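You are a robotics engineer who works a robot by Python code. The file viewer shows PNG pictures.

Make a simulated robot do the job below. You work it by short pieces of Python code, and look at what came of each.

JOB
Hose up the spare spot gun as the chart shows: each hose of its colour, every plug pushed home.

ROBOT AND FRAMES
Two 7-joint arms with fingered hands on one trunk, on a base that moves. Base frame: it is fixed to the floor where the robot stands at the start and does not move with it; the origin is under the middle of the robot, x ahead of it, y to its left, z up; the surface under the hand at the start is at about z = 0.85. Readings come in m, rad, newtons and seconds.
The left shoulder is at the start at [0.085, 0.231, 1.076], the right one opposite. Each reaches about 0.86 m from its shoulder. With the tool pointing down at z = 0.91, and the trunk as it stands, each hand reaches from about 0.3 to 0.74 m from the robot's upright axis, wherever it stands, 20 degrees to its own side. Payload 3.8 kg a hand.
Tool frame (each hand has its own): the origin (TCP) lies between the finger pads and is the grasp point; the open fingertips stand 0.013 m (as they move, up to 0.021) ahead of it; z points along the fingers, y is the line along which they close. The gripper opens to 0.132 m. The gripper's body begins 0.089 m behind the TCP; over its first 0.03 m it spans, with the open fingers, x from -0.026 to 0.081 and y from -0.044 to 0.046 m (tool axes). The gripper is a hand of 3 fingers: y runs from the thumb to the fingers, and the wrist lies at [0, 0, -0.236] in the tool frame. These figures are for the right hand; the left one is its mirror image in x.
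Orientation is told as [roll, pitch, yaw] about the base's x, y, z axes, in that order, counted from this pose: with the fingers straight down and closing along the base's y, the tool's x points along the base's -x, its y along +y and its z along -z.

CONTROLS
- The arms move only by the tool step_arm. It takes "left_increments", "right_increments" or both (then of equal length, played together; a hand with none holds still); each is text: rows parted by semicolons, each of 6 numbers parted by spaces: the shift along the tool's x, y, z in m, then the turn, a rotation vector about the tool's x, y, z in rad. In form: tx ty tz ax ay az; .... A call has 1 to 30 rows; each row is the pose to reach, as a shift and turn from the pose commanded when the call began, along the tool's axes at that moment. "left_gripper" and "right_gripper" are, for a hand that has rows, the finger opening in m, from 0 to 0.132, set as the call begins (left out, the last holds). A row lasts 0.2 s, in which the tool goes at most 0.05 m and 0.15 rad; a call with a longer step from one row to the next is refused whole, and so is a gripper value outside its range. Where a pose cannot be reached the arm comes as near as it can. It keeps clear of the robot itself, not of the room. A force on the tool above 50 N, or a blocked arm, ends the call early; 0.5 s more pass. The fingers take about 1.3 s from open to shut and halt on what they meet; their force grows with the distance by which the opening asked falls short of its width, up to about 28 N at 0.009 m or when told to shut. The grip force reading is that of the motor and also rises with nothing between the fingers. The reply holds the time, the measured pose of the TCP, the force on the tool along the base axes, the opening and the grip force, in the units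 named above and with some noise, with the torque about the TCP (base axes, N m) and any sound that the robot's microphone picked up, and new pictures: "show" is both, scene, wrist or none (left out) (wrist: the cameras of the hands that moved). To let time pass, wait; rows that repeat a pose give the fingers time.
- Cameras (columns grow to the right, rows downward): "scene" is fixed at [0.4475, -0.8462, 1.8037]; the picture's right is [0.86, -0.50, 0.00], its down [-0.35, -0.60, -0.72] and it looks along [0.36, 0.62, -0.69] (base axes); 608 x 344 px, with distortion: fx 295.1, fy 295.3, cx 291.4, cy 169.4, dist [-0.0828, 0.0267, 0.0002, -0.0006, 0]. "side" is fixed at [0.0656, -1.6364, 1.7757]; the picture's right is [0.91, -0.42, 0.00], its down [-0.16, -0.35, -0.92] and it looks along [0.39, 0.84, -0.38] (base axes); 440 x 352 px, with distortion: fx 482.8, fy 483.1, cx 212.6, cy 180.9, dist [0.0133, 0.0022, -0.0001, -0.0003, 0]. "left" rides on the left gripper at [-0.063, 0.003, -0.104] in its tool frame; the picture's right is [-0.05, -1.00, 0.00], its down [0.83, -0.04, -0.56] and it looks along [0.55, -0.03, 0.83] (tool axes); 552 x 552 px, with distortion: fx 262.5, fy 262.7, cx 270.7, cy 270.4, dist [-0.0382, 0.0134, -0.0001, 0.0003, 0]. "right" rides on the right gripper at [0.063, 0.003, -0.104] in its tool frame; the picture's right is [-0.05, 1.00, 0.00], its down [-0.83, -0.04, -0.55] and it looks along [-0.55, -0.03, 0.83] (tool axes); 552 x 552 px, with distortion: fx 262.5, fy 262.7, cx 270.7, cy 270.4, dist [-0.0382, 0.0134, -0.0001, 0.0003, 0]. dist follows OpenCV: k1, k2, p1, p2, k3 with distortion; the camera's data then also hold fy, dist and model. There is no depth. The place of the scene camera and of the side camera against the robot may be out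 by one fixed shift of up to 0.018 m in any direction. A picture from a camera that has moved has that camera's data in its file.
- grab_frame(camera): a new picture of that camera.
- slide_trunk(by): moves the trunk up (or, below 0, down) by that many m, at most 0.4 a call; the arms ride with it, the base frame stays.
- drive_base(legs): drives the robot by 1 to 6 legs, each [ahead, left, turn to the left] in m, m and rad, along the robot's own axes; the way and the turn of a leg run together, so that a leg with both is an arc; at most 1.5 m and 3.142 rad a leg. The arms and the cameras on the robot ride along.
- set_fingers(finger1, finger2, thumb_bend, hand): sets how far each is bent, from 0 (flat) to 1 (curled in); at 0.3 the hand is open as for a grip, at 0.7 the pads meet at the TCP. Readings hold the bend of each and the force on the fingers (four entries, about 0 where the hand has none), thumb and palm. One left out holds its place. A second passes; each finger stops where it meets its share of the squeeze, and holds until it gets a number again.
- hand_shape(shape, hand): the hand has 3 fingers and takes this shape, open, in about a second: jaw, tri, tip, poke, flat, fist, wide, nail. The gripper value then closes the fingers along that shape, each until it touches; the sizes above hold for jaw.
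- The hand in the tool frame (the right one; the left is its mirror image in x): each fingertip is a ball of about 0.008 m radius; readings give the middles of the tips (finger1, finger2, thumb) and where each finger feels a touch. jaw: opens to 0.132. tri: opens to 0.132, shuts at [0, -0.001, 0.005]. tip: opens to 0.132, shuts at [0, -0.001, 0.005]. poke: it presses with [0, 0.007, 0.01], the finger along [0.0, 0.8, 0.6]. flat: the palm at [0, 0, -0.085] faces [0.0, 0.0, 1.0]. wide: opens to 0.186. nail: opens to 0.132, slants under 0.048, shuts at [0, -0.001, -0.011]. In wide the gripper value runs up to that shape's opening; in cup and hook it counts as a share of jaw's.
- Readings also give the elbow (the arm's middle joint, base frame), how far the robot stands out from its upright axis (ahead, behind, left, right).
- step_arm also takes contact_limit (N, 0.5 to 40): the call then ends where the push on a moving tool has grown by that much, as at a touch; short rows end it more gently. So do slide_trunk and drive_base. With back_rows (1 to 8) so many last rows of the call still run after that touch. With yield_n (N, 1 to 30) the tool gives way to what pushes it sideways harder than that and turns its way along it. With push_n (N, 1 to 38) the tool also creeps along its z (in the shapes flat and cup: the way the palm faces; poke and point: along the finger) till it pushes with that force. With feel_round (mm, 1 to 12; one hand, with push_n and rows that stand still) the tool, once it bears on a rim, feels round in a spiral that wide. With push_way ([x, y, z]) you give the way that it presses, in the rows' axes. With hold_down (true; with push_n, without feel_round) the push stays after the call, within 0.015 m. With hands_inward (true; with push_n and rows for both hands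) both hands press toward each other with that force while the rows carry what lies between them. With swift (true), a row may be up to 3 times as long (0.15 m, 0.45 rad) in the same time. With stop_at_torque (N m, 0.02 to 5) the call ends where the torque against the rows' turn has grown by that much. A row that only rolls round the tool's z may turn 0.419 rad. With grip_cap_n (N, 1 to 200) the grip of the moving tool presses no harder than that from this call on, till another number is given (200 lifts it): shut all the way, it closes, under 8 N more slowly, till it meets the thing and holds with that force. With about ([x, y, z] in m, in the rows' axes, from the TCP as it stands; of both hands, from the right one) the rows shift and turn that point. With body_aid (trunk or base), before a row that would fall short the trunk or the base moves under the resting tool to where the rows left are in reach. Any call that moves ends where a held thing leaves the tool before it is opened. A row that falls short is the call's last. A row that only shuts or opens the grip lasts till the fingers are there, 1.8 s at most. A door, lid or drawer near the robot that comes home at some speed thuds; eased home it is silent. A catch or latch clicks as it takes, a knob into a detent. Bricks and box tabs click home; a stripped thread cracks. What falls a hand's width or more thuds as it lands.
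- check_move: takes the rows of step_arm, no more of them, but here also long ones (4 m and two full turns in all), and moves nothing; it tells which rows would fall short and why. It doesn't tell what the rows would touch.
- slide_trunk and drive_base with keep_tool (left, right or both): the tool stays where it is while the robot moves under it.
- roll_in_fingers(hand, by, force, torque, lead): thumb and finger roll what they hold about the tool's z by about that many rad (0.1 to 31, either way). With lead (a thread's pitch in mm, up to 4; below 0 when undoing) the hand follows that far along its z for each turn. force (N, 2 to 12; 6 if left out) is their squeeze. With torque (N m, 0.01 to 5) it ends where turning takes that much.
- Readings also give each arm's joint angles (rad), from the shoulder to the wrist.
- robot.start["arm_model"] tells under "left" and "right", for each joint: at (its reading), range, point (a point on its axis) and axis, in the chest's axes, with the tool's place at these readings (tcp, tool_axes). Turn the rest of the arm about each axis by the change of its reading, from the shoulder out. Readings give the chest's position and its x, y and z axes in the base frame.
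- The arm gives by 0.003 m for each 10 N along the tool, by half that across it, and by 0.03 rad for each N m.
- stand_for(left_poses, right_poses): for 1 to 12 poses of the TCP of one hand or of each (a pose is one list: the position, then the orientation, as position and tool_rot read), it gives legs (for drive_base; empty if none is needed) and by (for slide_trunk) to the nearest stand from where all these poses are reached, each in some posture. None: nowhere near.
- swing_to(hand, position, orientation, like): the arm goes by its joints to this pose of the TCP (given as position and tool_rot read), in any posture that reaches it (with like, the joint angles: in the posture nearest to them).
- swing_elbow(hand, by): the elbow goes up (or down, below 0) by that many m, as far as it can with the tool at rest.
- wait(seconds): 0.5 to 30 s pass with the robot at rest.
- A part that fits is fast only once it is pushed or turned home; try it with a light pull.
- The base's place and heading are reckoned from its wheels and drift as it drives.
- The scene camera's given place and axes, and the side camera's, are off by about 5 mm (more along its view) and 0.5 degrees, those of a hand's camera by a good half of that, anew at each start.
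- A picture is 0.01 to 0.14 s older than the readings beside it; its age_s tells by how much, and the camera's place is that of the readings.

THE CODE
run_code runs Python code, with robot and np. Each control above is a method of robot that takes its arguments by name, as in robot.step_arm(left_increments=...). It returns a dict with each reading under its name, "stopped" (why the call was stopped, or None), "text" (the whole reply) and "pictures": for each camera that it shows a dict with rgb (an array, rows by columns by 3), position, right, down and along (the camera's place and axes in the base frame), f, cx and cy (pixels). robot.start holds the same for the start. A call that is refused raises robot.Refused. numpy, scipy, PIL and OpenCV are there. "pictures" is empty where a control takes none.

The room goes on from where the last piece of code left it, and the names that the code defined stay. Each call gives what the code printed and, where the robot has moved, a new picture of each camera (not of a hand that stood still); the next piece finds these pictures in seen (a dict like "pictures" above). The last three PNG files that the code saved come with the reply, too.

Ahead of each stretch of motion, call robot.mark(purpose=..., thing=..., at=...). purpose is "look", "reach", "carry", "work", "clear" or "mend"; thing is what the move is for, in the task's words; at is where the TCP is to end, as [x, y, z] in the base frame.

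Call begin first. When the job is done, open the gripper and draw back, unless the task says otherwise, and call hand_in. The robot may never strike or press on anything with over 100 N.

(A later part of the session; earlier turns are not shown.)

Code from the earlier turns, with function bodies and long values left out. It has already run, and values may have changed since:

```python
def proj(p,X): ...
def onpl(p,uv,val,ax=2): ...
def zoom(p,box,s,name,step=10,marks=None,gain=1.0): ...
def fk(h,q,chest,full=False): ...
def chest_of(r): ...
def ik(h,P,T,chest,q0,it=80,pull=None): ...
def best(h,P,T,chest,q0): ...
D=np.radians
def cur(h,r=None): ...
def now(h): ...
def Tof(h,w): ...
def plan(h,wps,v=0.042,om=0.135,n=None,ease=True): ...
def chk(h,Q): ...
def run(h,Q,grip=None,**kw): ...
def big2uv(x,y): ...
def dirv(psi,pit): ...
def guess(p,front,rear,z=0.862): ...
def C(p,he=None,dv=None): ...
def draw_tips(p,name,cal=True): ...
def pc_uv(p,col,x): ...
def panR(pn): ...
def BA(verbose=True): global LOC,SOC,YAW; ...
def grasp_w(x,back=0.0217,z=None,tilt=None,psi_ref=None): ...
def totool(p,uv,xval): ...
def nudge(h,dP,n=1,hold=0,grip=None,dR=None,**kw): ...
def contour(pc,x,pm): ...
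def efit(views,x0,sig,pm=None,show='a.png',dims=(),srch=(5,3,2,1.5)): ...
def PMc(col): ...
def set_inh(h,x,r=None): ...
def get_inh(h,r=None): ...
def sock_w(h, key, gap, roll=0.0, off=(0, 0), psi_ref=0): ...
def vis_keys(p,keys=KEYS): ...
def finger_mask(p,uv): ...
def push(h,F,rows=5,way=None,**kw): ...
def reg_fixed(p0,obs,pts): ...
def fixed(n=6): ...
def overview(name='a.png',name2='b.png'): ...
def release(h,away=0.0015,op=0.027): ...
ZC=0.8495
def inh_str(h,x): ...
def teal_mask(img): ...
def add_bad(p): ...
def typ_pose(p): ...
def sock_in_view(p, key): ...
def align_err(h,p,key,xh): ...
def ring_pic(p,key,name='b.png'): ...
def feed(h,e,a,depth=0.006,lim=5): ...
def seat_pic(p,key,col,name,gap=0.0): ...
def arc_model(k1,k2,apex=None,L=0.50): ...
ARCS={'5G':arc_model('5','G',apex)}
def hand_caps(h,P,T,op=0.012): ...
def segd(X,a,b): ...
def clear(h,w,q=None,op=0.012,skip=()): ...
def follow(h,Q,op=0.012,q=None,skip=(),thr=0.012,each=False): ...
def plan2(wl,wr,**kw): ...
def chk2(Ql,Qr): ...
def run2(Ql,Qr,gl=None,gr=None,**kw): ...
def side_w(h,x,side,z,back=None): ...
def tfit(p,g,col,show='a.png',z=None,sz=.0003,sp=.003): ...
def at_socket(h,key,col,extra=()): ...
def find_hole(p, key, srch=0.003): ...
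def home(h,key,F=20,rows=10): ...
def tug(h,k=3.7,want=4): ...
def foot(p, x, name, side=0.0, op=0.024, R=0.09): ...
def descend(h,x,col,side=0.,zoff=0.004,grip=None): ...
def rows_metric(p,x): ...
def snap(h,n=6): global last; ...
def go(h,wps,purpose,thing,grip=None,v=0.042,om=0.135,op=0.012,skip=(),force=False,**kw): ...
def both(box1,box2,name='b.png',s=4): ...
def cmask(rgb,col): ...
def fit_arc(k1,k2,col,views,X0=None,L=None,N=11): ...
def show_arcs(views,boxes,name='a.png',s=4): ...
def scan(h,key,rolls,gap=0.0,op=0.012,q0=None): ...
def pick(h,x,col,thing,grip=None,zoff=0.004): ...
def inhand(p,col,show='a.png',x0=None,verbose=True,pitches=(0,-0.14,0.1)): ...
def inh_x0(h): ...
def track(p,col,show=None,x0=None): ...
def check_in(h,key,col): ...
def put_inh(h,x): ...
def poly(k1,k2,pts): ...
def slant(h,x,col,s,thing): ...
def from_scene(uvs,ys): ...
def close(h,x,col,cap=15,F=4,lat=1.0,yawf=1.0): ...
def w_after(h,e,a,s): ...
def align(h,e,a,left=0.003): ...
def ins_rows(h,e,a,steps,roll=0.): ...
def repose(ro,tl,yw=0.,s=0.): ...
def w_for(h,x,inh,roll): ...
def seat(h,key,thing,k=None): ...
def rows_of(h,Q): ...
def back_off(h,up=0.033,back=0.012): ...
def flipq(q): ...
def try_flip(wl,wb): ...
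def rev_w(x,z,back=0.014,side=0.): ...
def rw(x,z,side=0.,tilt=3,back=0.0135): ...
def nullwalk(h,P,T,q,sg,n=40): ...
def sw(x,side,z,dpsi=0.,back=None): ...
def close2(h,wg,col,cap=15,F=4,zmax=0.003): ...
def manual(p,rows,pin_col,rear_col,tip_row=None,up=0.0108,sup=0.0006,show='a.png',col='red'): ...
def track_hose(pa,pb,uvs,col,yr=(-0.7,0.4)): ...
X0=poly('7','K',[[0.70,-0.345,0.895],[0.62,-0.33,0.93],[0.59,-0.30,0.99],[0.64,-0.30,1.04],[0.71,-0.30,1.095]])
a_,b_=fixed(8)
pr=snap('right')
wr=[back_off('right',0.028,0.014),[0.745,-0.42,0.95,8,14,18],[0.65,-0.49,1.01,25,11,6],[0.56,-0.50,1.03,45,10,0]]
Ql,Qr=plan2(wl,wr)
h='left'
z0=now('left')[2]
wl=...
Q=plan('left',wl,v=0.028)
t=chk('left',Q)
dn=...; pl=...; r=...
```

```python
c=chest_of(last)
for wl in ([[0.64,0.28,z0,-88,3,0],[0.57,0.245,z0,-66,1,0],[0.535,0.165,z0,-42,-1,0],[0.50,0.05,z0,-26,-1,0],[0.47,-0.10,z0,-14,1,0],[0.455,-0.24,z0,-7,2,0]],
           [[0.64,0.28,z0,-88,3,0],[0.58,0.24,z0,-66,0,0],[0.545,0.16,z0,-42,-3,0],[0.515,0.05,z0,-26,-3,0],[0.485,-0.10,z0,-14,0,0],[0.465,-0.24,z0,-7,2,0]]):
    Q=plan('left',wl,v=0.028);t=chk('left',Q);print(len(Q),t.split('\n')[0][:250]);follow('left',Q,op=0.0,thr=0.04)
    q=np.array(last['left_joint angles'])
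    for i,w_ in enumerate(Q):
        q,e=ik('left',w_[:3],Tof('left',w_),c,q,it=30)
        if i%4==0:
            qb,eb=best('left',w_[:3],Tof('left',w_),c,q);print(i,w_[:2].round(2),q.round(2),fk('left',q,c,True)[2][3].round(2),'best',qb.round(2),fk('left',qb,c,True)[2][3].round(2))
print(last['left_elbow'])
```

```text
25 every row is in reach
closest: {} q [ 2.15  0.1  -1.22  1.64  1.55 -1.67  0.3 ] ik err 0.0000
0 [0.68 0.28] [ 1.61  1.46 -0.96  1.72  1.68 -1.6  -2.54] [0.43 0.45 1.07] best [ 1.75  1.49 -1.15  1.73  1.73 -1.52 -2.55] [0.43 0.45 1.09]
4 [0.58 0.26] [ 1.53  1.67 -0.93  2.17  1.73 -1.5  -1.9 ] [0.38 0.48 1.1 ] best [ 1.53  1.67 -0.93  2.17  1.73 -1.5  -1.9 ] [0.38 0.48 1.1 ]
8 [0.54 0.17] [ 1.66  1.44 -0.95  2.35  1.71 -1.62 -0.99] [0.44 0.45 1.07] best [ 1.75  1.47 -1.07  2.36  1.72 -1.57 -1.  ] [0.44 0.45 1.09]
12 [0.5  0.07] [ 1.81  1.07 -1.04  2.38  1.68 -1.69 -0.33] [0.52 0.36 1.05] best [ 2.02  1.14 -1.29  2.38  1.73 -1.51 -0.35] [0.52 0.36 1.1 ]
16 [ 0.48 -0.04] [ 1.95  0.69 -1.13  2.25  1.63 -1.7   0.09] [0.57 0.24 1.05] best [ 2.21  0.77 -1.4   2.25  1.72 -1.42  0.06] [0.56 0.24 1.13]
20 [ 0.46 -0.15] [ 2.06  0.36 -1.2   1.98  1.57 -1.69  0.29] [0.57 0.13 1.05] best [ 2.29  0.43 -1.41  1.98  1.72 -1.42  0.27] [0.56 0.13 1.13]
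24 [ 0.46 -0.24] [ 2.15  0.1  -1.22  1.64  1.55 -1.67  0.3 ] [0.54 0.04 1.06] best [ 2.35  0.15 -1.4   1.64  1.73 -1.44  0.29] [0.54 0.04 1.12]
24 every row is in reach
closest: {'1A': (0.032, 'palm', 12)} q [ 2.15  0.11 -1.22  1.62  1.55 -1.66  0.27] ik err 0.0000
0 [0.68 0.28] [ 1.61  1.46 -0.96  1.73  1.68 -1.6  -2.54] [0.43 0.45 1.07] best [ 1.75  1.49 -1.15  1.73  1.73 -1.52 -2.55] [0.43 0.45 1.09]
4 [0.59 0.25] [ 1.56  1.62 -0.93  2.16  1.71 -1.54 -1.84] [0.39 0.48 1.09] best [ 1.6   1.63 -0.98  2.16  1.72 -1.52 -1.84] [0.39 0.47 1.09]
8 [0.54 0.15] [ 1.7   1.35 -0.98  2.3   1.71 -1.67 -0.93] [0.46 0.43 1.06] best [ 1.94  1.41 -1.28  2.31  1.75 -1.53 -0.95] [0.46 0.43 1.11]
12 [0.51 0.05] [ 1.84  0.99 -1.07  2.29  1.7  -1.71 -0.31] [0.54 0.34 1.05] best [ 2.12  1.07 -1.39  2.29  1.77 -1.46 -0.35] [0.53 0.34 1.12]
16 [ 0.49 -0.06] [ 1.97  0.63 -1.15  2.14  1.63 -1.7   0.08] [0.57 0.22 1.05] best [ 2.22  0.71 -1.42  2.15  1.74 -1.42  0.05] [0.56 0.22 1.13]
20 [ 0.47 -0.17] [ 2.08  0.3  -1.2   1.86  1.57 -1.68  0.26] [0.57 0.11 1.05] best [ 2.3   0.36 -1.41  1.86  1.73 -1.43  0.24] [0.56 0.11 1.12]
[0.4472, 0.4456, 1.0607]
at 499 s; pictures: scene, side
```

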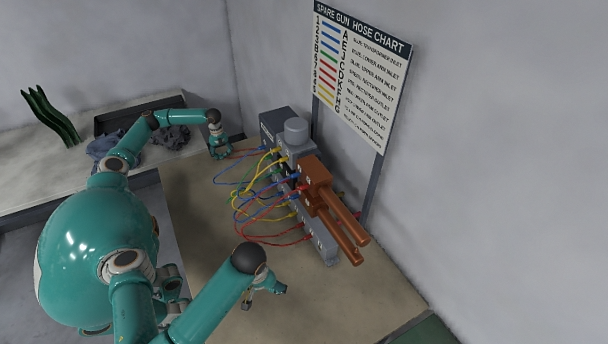

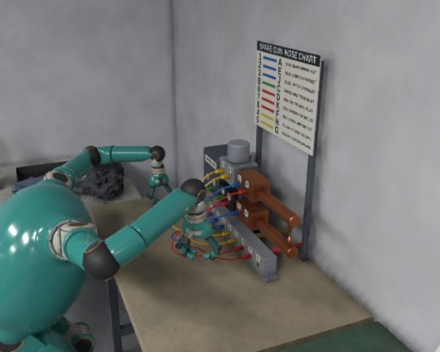

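```python
def trail(Q,P0=np.array([0.955,0.198])):
    A=now('left')[:2];L=np.linalg.norm(P0-A);P=P0.copy();out=[]
    X=np.vstack([A,Q[:,:2]]);t=np.linspace(0,len(X)-1,400);X=np.c_[np.interp(t,np.arange(len(X)),X[:,0]),np.interp(t,np.arange(len(X)),X[:,1])]
    for a in X:
        d=P-a;P=a+d/np.linalg.norm(d)*L;out.append(P)
    return np.array(out),np.degrees(np.arctan2(d[1],d[0]))
for wl in ([[0.64,0.28,z0,-88,3,0],[0.565,0.25,z0,-68,1,0],[0.53,0.165,z0,-46,-1,0],[0.48,0.05,z0,-34,-1,0],[0.432,-0.07,z0,-24,0,0],[0.415,-0.18,z0,-14,1,0],[0.412,-0.28,z0,-8,1,0]],
           [[0.64,0.28,z0,-88,3,0],[0.565,0.25,z0,-68,1,0],[0.53,0.165,z0,-46,-1,0],[0.485,0.05,z0,-34,-1,0],[0.445,-0.07,z0,-24,0,0],[0.43,-0.19,z0,-14,1,0],[0.43,-0.32,z0,-8,1,0]]):
    Q=plan('left',wl,v=0.03);t=chk('left',Q);print(len(Q),t.split('\n')[0][:250]);follow('left',Q,op=0.0,thr=0.04)
    T_,hd=trail(Q);print(T_[::50].round(2).tolist(),T_[-1].round(3),round(hd))
```

```text
25 every row is in reach
closest: {} q [ 2.21 -0.05 -1.22  1.53  1.57 -1.65  0.33] ik err 0.0000
[[0.96, 0.2], [0.88, 0.22], [0.82, 0.23], [0.78, 0.22], [0.72, 0.19], [0.65, 0.15], [0.59, 0.09], [0.55, 0.02]] [ 0.519 -0.035] 66
26 every row is in reach
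closest: {} q [ 2.25 -0.15 -1.21  1.28  1.55 -1.64  0.19] ik err 0.0000
[[0.96, 0.2], [0.88, 0.22], [0.82, 0.23], [0.77, 0.22], [0.71, 0.19], [0.64, 0.13], [0.59, 0.07], [0.55, -0.0]] [ 0.519 -0.068] 71
at 499 s; pictures: scene, side
```

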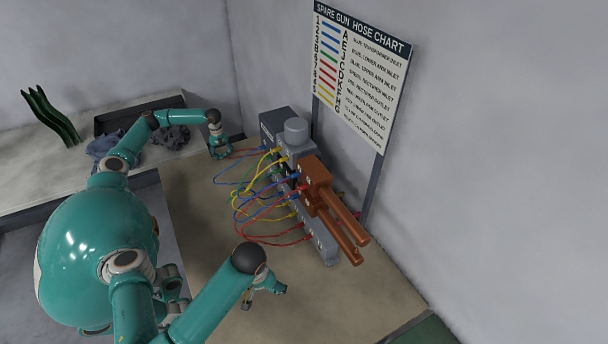

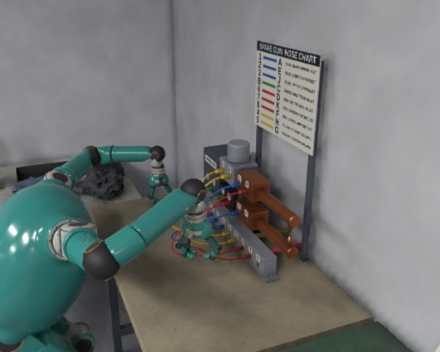

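```python
robot.mark(purpose='carry',thing='last red hose within the right hand\'s reach',at=[0.43,-0.32,float(z0)])
dn=list(map(float,cur('left')[1].T@np.array([0,0,-1.])))
r=run('left',Q[:7],push_n=2,push_way=dn);print(r.get('left_touch'))
pl=snap('left',2);zoom(pl,(100,120,552,420),3,'a.png',step=20,gain=1.5)
```

```text
left t 501.3 pos [0.5452 0.2107 0.8482] ang [-54.8  -0.5   0.2] F [1.8, 0.9, 2.3] w 0.0 gf 7.5 ff [0.1, 0.1, 0.0, 0.0, 0.0, 0.1] q [ 1.56  1.57 -0.89  2.33  1.71 -1.58 -1.36]  
   > left joints allow a turn about the tool's z of: [1.571, -4.363]
None
at 501 s; pictures: scene, left, side, a.png
```

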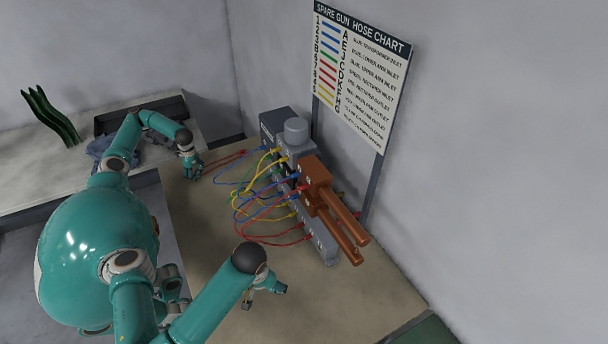

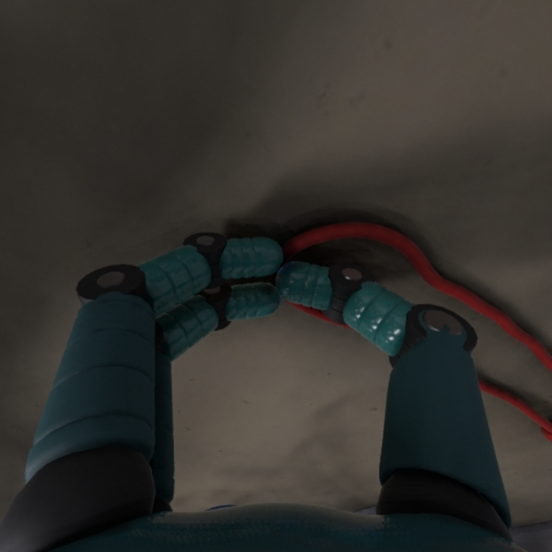

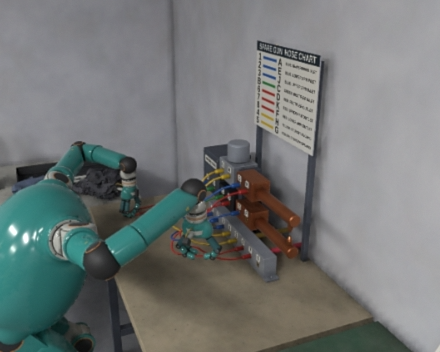

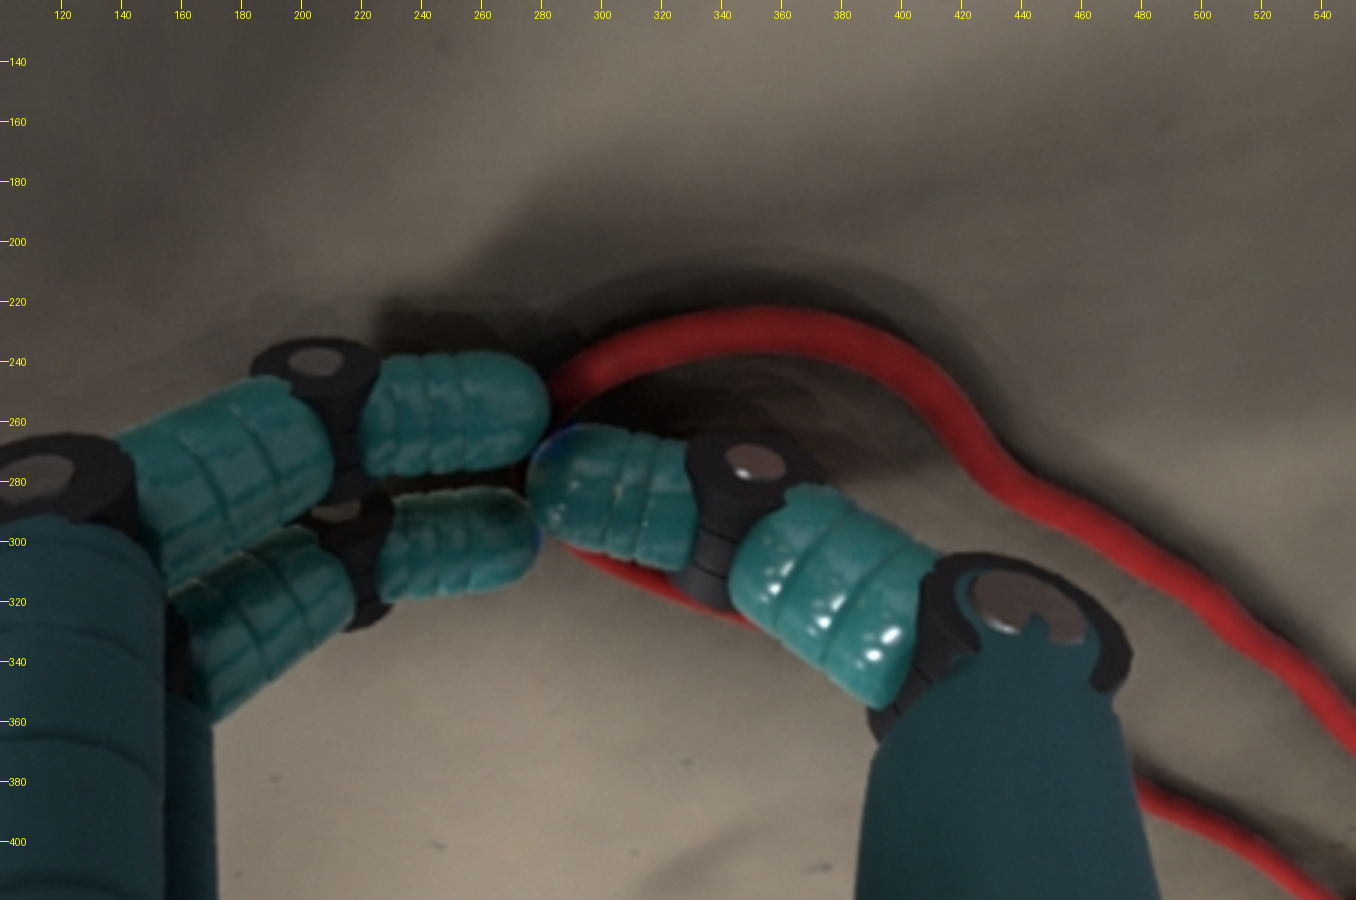

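```python
Q2=Q[7:].copy();Q2[:,2]=now('left')[2]
t=chk('left',Q2);print(t[:25])
if t.startswith('every'):
    dn=list(map(float,cur('left')[1].T@np.array([0,0,-1.])))
    r=run('left',Q2,push_n=2,push_way=dn);print(r.get('left_touch'),r['left_elbow'])
    a_,b_=both((160,140,320,320),(100,160,260,340),s=5)
```

```text
every row is in reach
lef
left t 505.6 pos [ 0.4299 -0.3185  0.8477] ang [-8.2  0.9 -0.1] F [0.8, 1.8, 3.1] w 0.0 gf 7.6 ff [0.1, 0.0, 0.1, 0.1, 0.0, 0.0] q [ 2.21 -0.17 -1.18  1.28  1.51 -1.67  0.19]  
   > left joints allow a turn about the tool's z of: [3.142, -2.793]
None [0.4956, -0.0271, 1.0543]
at 506 s; pictures: scene, left, side, b.png
```

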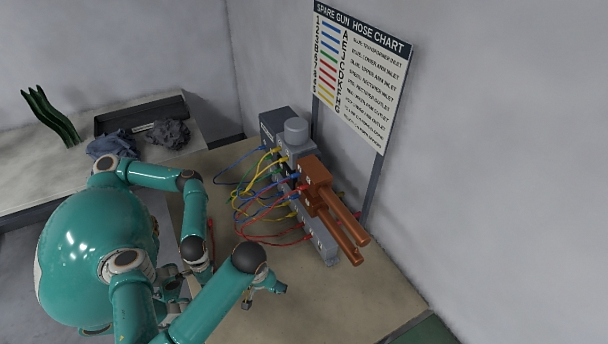

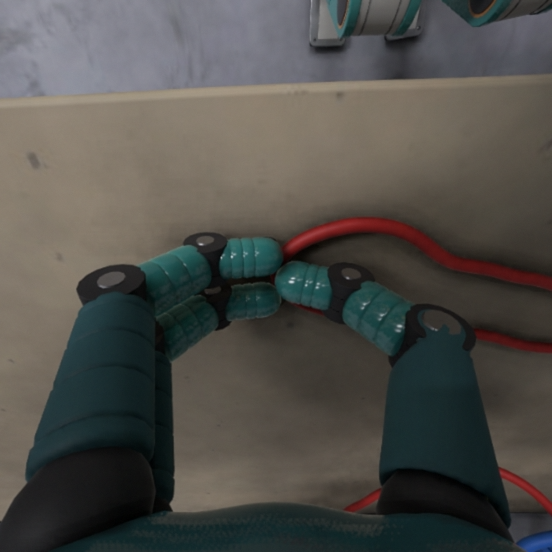

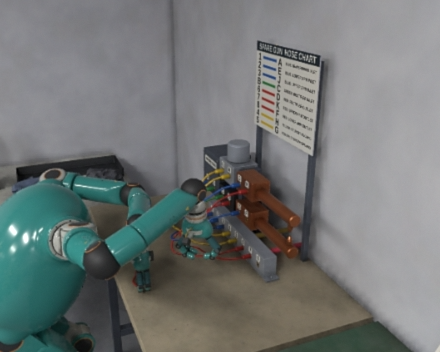

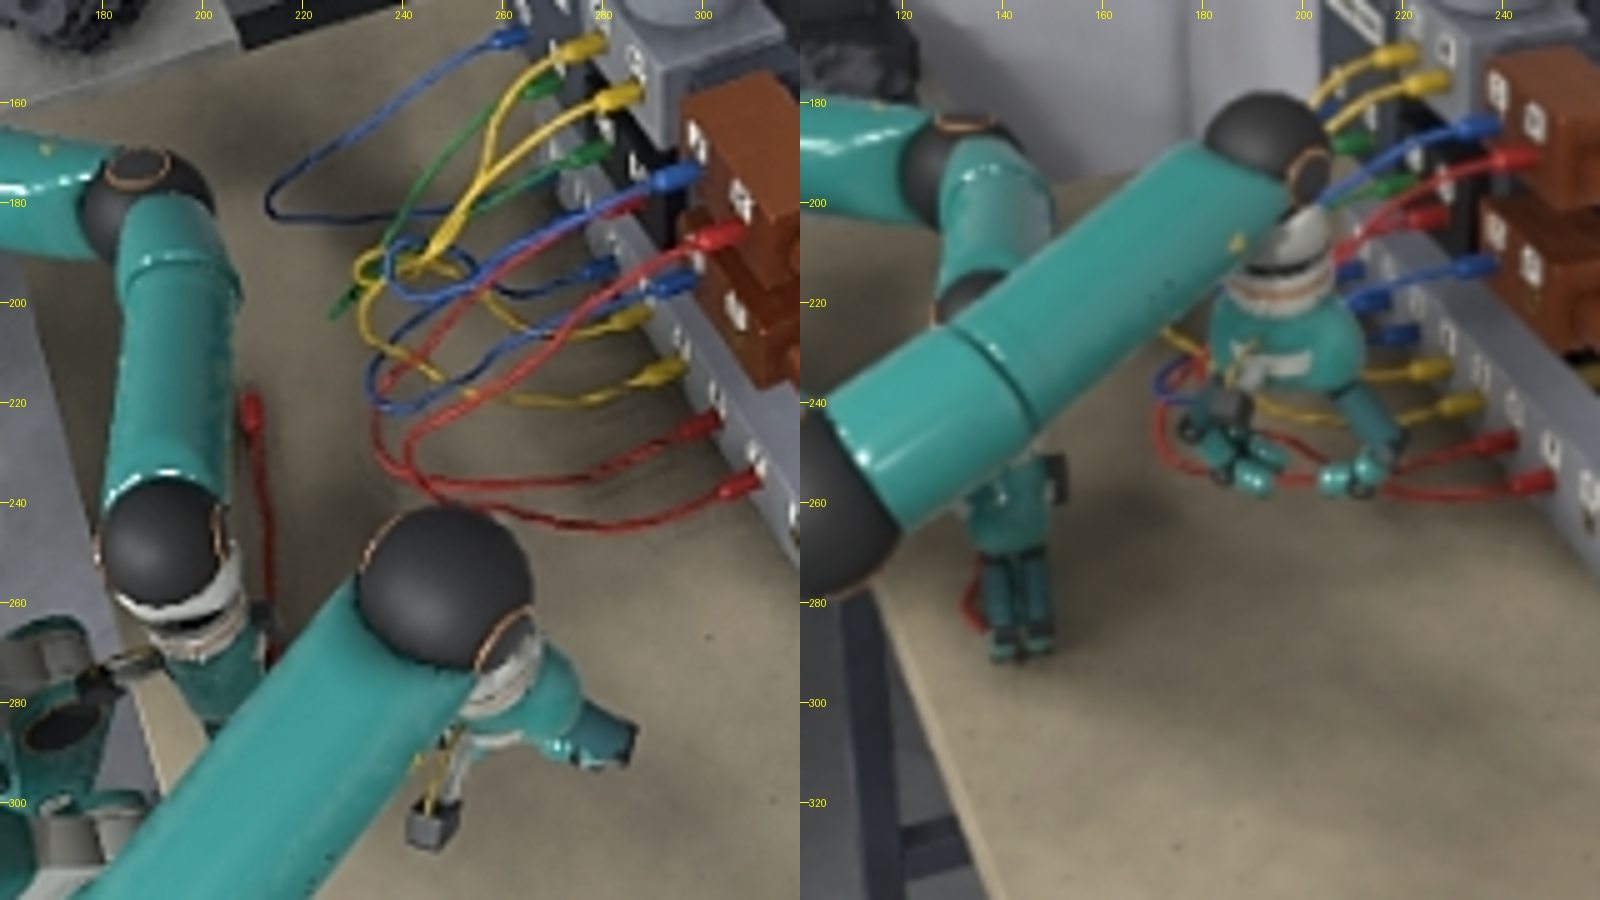

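```python
robot.mark(purpose='clear',thing='last red hose',at=[0.58,0.30,1.06])
r=nudge('left',[0,0,0.002],n=1,hold=1,grip=0.024)
wl=[[0.432,-0.316,0.885,-8,2,0],[0.47,-0.16,0.99,-8,8,-6],[0.54,0.08,1.05,-10,10,-14],[0.58,0.30,1.06,-15,12,-18]]
wr=[[0.53,-0.44,1.02,55,10,0],[0.495,-0.27,0.99,68,8,0]]
Ql,Qr=plan2(wl,wr);t=chk2(Ql,Qr);print(len(Ql),t.split('\n')[0][:400]);follow('left',Ql,op=0.024,thr=0.04);follow('right',Qr,op=0.024,thr=0.04)
if t.startswith('every'):
    r=run2(Ql,Qr)
    p=snap('right',8);zoom(p,(100,100,450,450),3,'a.png',step=20,gain=1.6)
```

```text
left t 506.5 pos [ 0.4291 -0.3202  0.8499] ang [-8.2  0.9 -0.1] F [1.4, 0.2, -0.1] w 0.0203 gf 0.0 ff [0.0, 0.1, 0.0, 0.0, 0.0, 0.1] q [ 2.22 -0.16 -1.17  1.28  1.51 -1.68  0.19]  
   > left joints allow a turn about the tool's z of: [3.142, -2.793]
19 every row is in reach
closest: {} q [ 1.17  1.6   0.15  1.79  2.06 -1.98 -1.03] ik err 0.0000
closest: {'7K': (0.034, 'mid', 18)} q [ 2.1   1.71 -0.95  2.38  2.17 -1.61 -1.5 ] ik err 0.0001
left t 510.8 pos [0.582  0.3016 1.058 ] ang [-15.1  12.  -18.2] F [0.2, -0.3, 1.0] w 0.0242 gf 0.1 ff [0.1, 0.1, 0.0, 0.0, 0.0, 0.0] q [ 1.47  1.94 -0.47  1.81  2.27 -1.66 -1.25]  
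   > left joints allow a turn about the tool's z of: [1.745, -4.189]
   > right joints allow a turn about the tool's z of: [4.538, -1.571]
right t 510.8 pos [ 0.4941 -0.269   0.9892] ang [67.9  7.7 -0.1] F [-0.1, 0.1, 0.4] w 0.0233 gf 0.1 ff [0.0, 0.1, 0.1, 0.0, 0.1, 0.0] q [ 2.07  1.7  -0.93  2.39  2.16 -1.61 -1.49]  
   > left joints allow a turn about the tool's z of: [1.745, -4.189]
   > right joints allow a turn about the tool's z of: [4.538, -1.571]
at 511 s; pictures: scene, right, left, side, a.png
```

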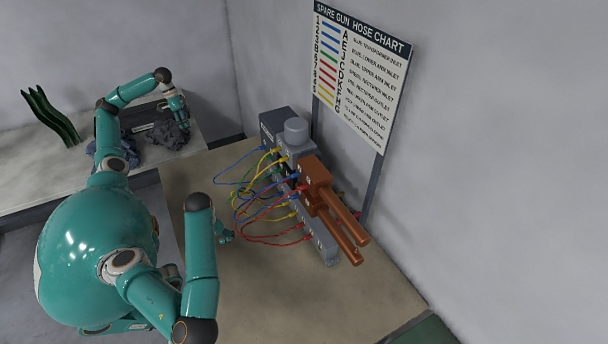

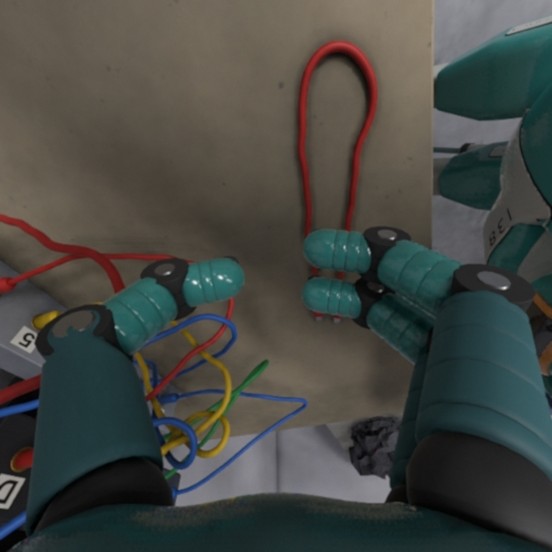

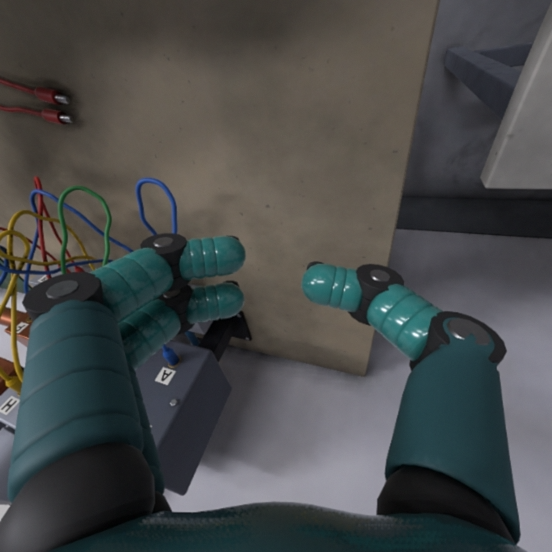

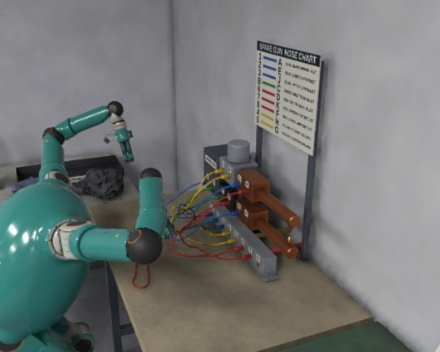

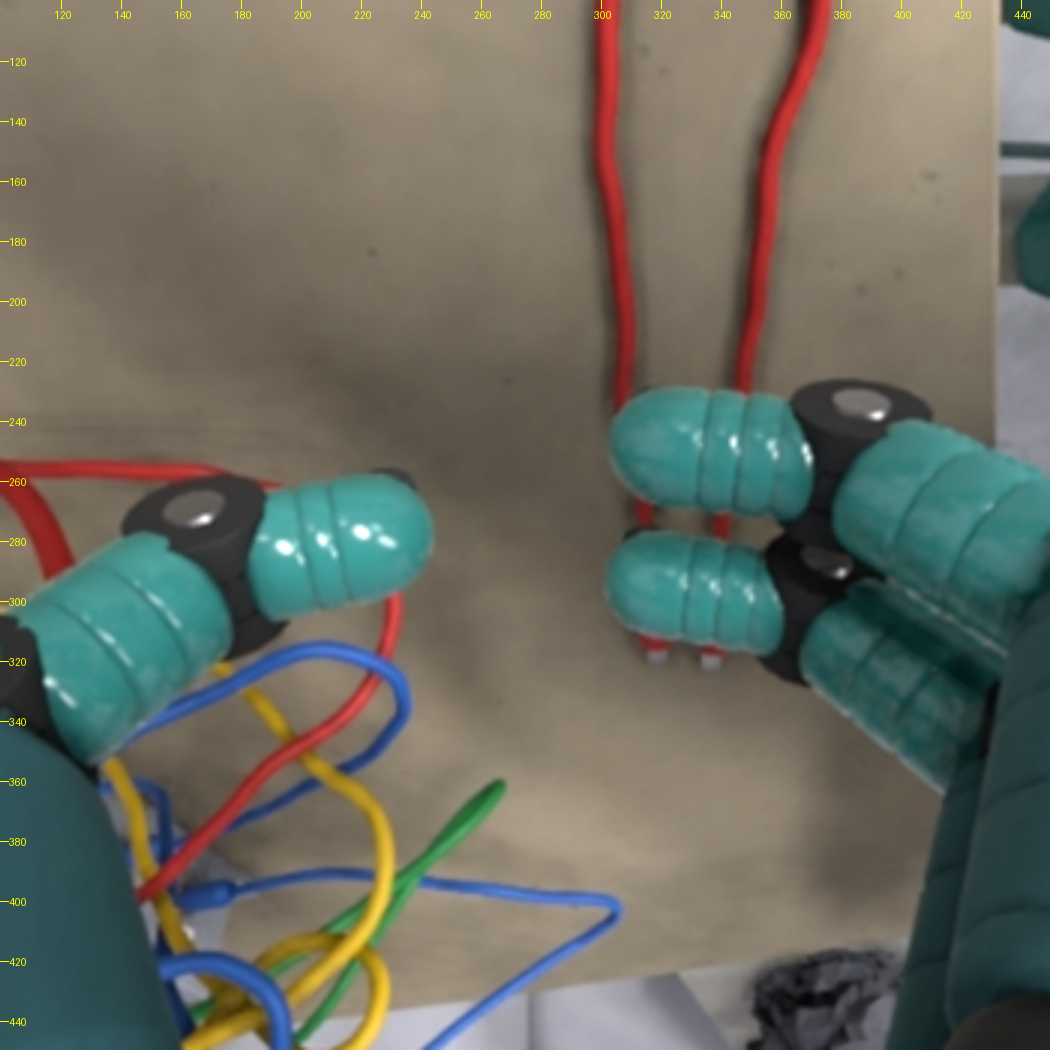

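```python
pl=snap('left',10)
gL=guess(C(pl),(54,97),(35,93),0.861);gR_=guess(C(pl),(59,117),(41,114),0.861)
print(gL[:3].round(4),np.degrees(gL[3]),gR_[:3].round(4),np.degrees(gR_[3]),onpl(C(p),(336,320),0.86).round(4),onpl(C(p),(318,319),0.86).round(4))
BACK=0.0172;hv=side_w('right',gL,0.004,0.905);hv[4]=9;print(hv.round(3))
r=go('right',[[0.482,-0.16,0.945,hv[3],8,0],hv],'reach','red hose plug for socket F',op=0.024)
if r:
    p=snap('right',10);zoom(p,(150,60,400,330),4,'c.png',step=20,gain=1.6,marks=proj(C(p),[gL[:3],gR_[:3]]))
    xL=tfit(p,gL,'red',show='a.png',sz=0.0007,sp=0.05);print(xL[:3].round(4),np.degrees(xL[3:]).round(1),efit.rms,efit.n)
    xR=tfit(p,gR_,'red',show='b.png',sz=0.0007,sp=0.05);print(xR[:3].round(4),np.degrees(xR[3:]).round(1),efit.rms,efit.n)
```

```text
[ 0.4961 -0.0528  0.861 ] 73.19796371362554 [ 0.5174 -0.0675  0.861 ] 75.72578628683445 [ 0.5015 -0.0405  0.86  ] [ 0.523  -0.0532  0.86  ]
[ 0.487 -0.068  0.905 73.198  9.     0.   ]
closest: {} q [ 2.14  0.92 -1.17  2.33  1.76 -1.46 -0.94] ik err 0.0000
right t 512.6 pos [ 0.4886 -0.0689  0.9071] ang [73.3  9.1  0.2] F [1.0, 0.1, -0.6] w 0.0233 gf 0.0 ff [0.0, 0.0, 0.0, 0.0, 0.0, 0.1] q [ 2.16  0.93 -1.18  2.33  1.78 -1.45 -0.95]  
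   > right joints allow a turn about the tool's z of: [4.014, -2.094]
[ 0.4972 -0.0514  0.8599] [72.1  1.1] 0.2432472217858703 [60]
[ 0.518  -0.0662  0.8609] [75.  0.] 0.24571916286897982 [58]
at 513 s; pictures: scene, right, side, c.png, a.png, b.png
```

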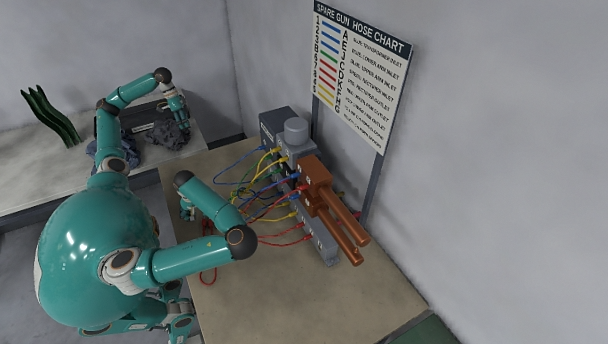

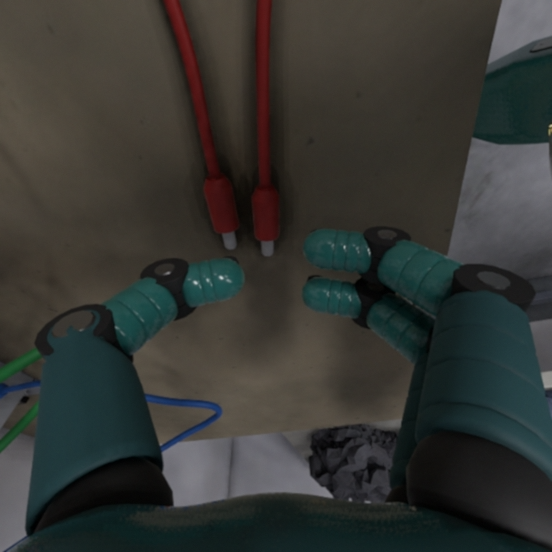

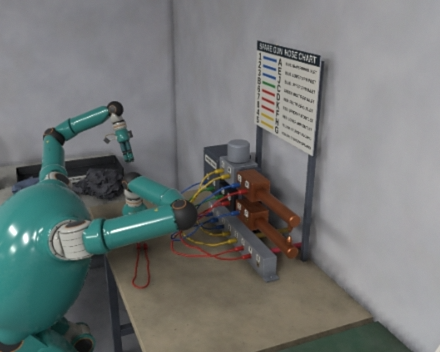

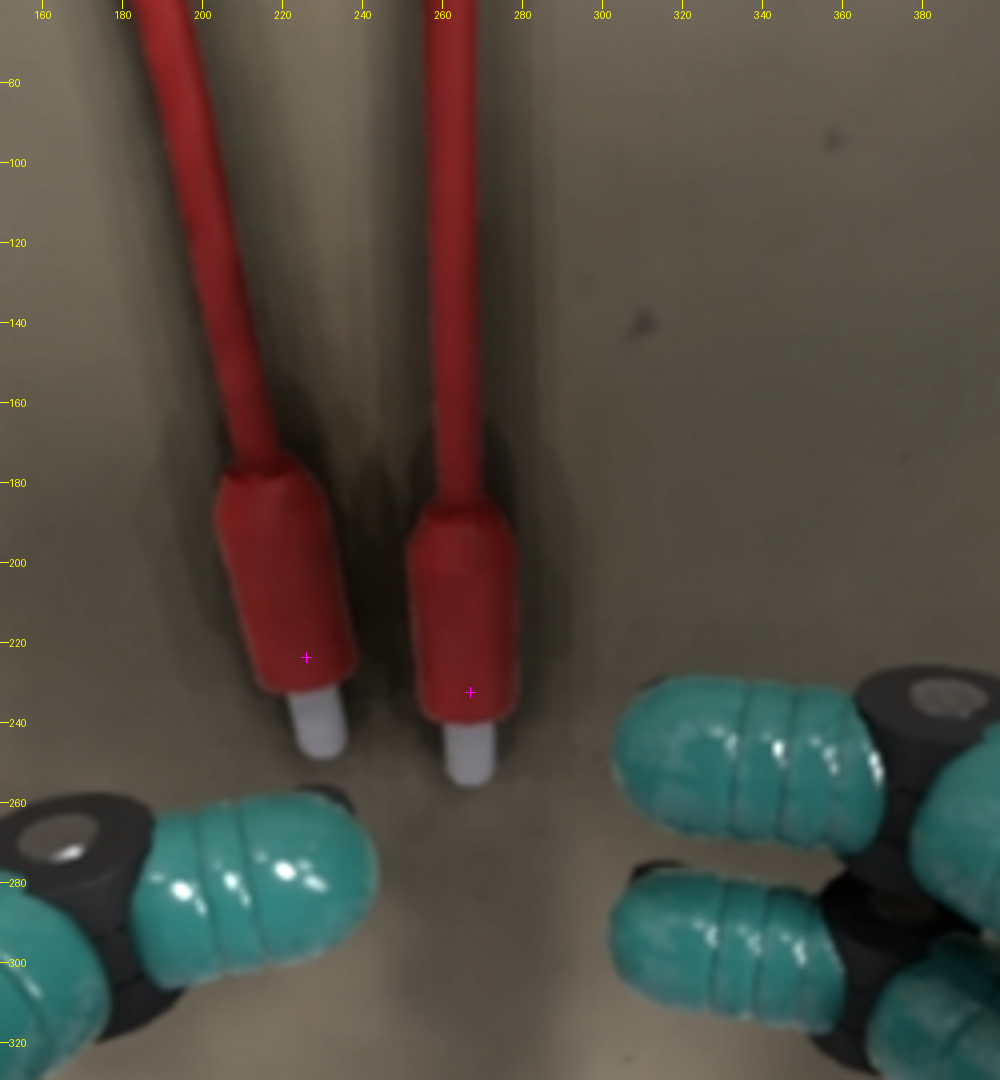

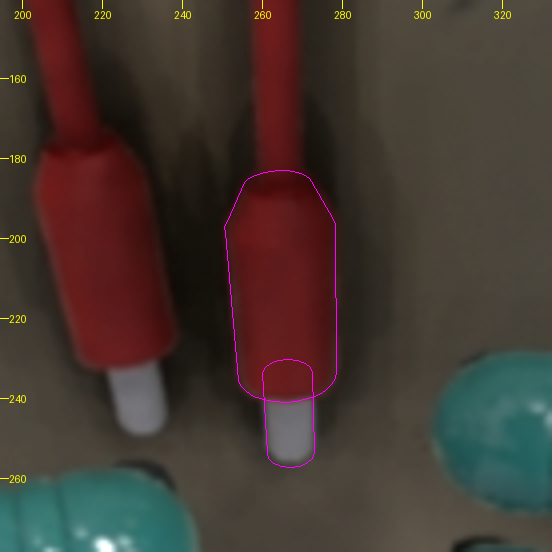

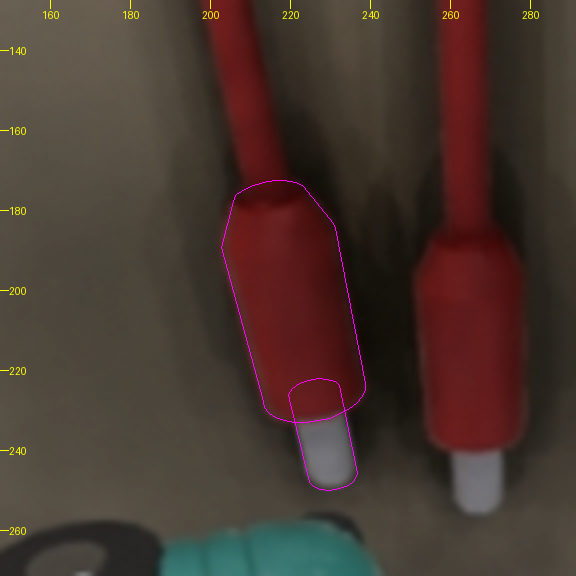

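```python
h='right'
wps=[sw(xL,0.0063,ZC+0.024,1),sw(xL,0.0063,ZC+0.0122,1),sw(xL,0.018,ZC+0.0102,3),sw(xL,0.031,ZC+0.0078,7),sw(xL,0.030,ZC+0.0042,7)]
Q=plan(h,wps,v=0.008);t=chk(h,Q);print(t[:25],len(Q));follow(h,Q,op=0.021,thr=0.03)
if t.startswith('every'):
    robot.mark(purpose='reach',thing='red hose plug for socket F',at=[float(wps[-1][0]),float(wps[-1][1]),ZC])
    r=run(h,Q,grip=0.0205)
    p=snap(h,10);d=dirv(xL[3],0);g=xL.copy();g[:3]+=np.array([-d[1],d[0],0])*0.026;g[3]+=D(8)
    x=tfit(p,g,'red',sp=0.05,sz=0.0005);print(inh_str(h,x),x[2],efit.rms,efit.n)
```

```text
every row is in reach
rig 11
closest: {} q [ 2.08  0.85 -1.27  2.41  1.6  -1.39 -0.92] ik err 0.0000
right t 515.3 pos [ 0.4629 -0.058   0.8608] ang [79.  10.1 -0.6] F [0.3, -2.5, 16.4] w 0.0204 gf 0.1 ff [0.1, 0.0, 0.0, 0.0, 15.3, 0.0] q [ 2.1   0.86 -1.26  2.42  1.61 -1.39 -0.91]  
   > right joints allow a turn about the tool's z of: [3.84, -2.094]
ahead 0.0105 side 0.0185 up 0.0002 yaw 172.7 pitch -0.5 0.8597991904674249 0.24988176727333275 [26]
at 515 s; pictures: scene, right, side, a.png
```

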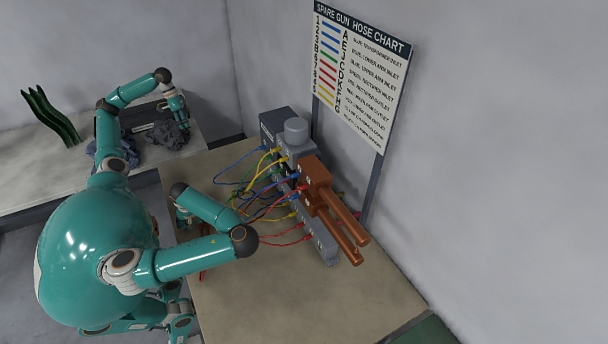

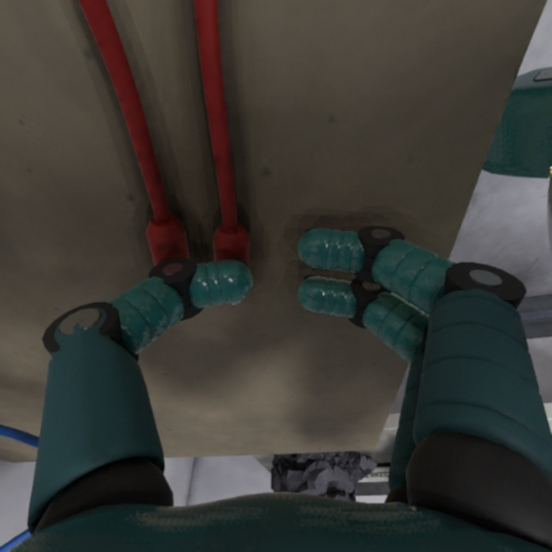

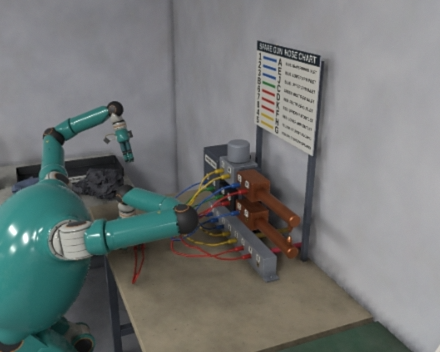

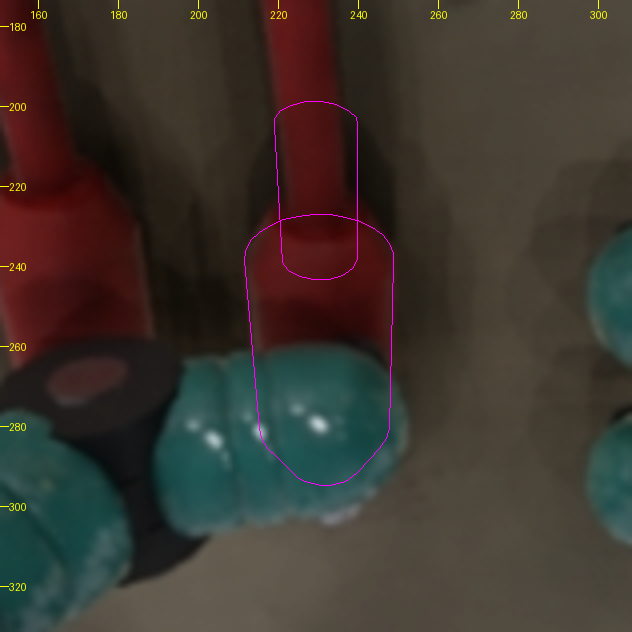

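```python
h='right';w=now(h);d=dirv(D(74),0);lf=np.array([-d[1],d[0],0])
w1=w.copy();w1[2]=0.875
w2=w.copy();w2[:3]+=-d*0.028+lf*0.004;w2[2]=0.905;w2[3]=75;w2[4]=4
Q=plan(h,[w1,w2],v=0.014);Q=np.vstack([Q,Q[-1:]]);t=chk(h,Q);print(t[:200])
robot.mark(purpose='mend',thing='red hose plugs lying too close together',at=[float(v) for v in w2[:3]])
r=run(h,Q[:1]);r=run(h,Q[1:],grip=0.056);print(r['right_fingertips'])
p=snap(h,10);zoom(p,(100,60,400,360),3,'c.png',step=20,gain=1.6)
```

```text
every row is in reach
right fingertips at the last pose, as now bent (base frame): [[0.43, -0.091, 0.909], [0.436, -0.068, 0.91], [0.468, -0.089, 0.914]]
right t 516.0 pos [ 0.461  -0.0589  0.8641] ang [79.1 10.1 -0.4] F [-1.1, -2.2, 10.1] w 0.0198 gf 0.1 ff [0.0, 0.0, 0.0, 0.0, 9.5, 0.1] q [ 2.11  0.86 -1.26  2.42  1.62 -1.39 -0.91]  
   > right joints allow a turn about the tool's z of: [3.84, -2.094]
right t 517.6 pos [ 0.4509 -0.0833  0.9035] ang [75.2  4.2 -0.2] F [0.1, -0.5, -0.1] w 0.0564 gf 0.0 ff [0.1, 0.0, 0.0, 0.0, 0.0, 0.0] q [ 2.21  0.89 -1.2   2.41  1.83 -1.48 -0.86]  
   > right joints allow a turn about the tool's z of: [4.189, -2.269]
[[0.012, 0.0363, -0.0052], [-0.0118, 0.036, -0.0047], [0.0004, -0.0364, -0.007]]
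at 518 s; pictures: scene, right, side, c.png
```

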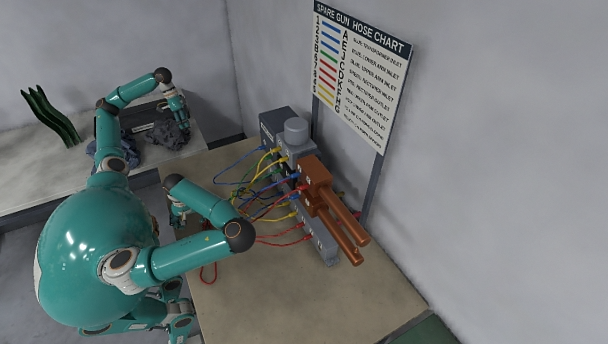

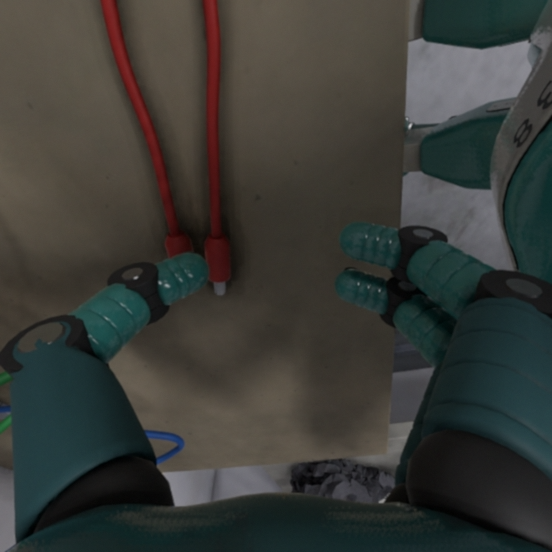

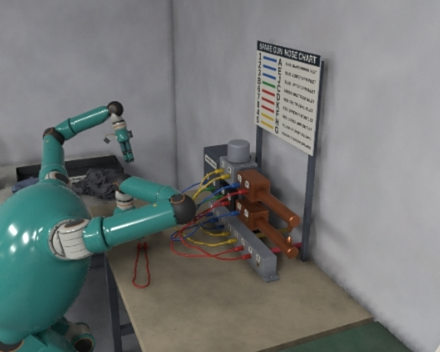

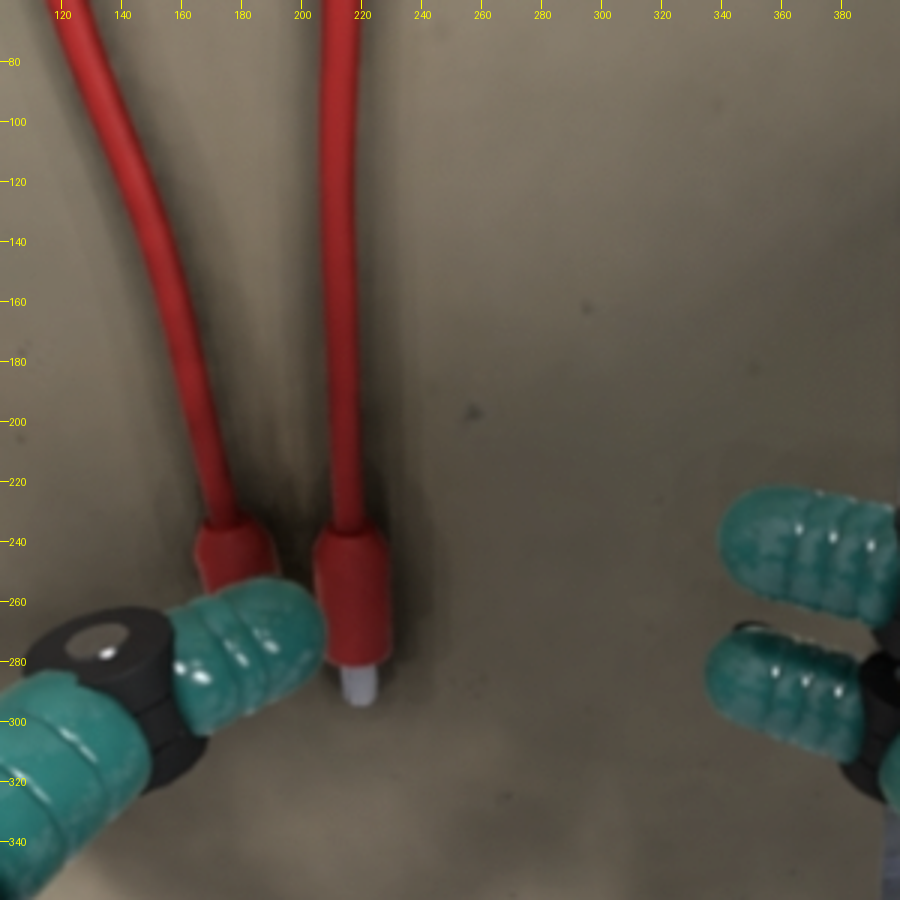

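```python
xL=tfit(p,guess(C(p),(218,279),(215,236),0.861),'red',show='a.png',sz=0.0005,sp=0.05);print(xL[:3].round(4),np.degrees(xL[3:]).round(1),efit.rms,efit.n)
d=dirv(xL[3],0);lf=np.array([-d[1],d[0],0])
for nm,uvs in (('target',[(215,225),(214,200),(213,170),(212,130)]),('twin',[(173,225),(167,200),(159,170),(147,130)])):
    print(nm,[((onpl(C(p),uv,0.8575)-xL[:3])@d).round(3) for uv in uvs],[((onpl(C(p),uv,0.8575)-xL[:3])@lf).round(4) for uv in uvs])
def thumb_w(back,side,zt,tilt=-3):
    w=np.r_[0,0,0,np.degrees(xL[3]),tilt,0];T=Tof('right',w);X=xL[:3]-d*back+lf*side;X[2]=zt;w[:3]=X-T@np.array([0.0004,-0.0364,-0.007]);return w
wps=[thumb_w(0.056,-0.0145,0.880),thumb_w(0.056,-0.0145,0.8615),thumb_w(0.056,0.021,0.8612)]
print(np.round(wps,3));print(chk('right',plan('right',wps,v=0.01))[:400]);follow('right',plan('right',wps,v=0.01),op=0.056)
```

```text
[ 0.4974 -0.0528  0.8597] [68.6 -0.2] 0.24833309627306976 [46]
target [np.float64(-0.037), np.float64(-0.053), np.float64(-0.07), np.float64(-0.089)] [np.float64(-0.0005), np.float64(-0.0001), np.float64(0.0005), np.float64(0.0013)]
twin [np.float64(-0.035), np.float64(-0.051), np.float64(-0.068), np.float64(-0.087)] [np.float64(-0.0261), np.float64(-0.027), np.float64(-0.0284), np.float64(-0.0307)]
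[[ 0.457 -0.097  0.873 68.634 -3.     0.   ]
 [ 0.457 -0.097  0.854 68.634 -3.     0.   ]
 [ 0.424 -0.084  0.854 68.634 -3.     0.   ]]
every row is in reach
right fingertips at the last pose, as now bent (base frame): [[0.386, -0.083, 0.86], [0.395, -0.06, 0.859], [0.459, -0.098, 0.862]]
closest: {} q [ 2.18  0.74 -1.33  2.41  1.76 -1.48 -0.63] ik err 0.0000
at 518 s; pictures: scene, side, a.png
```

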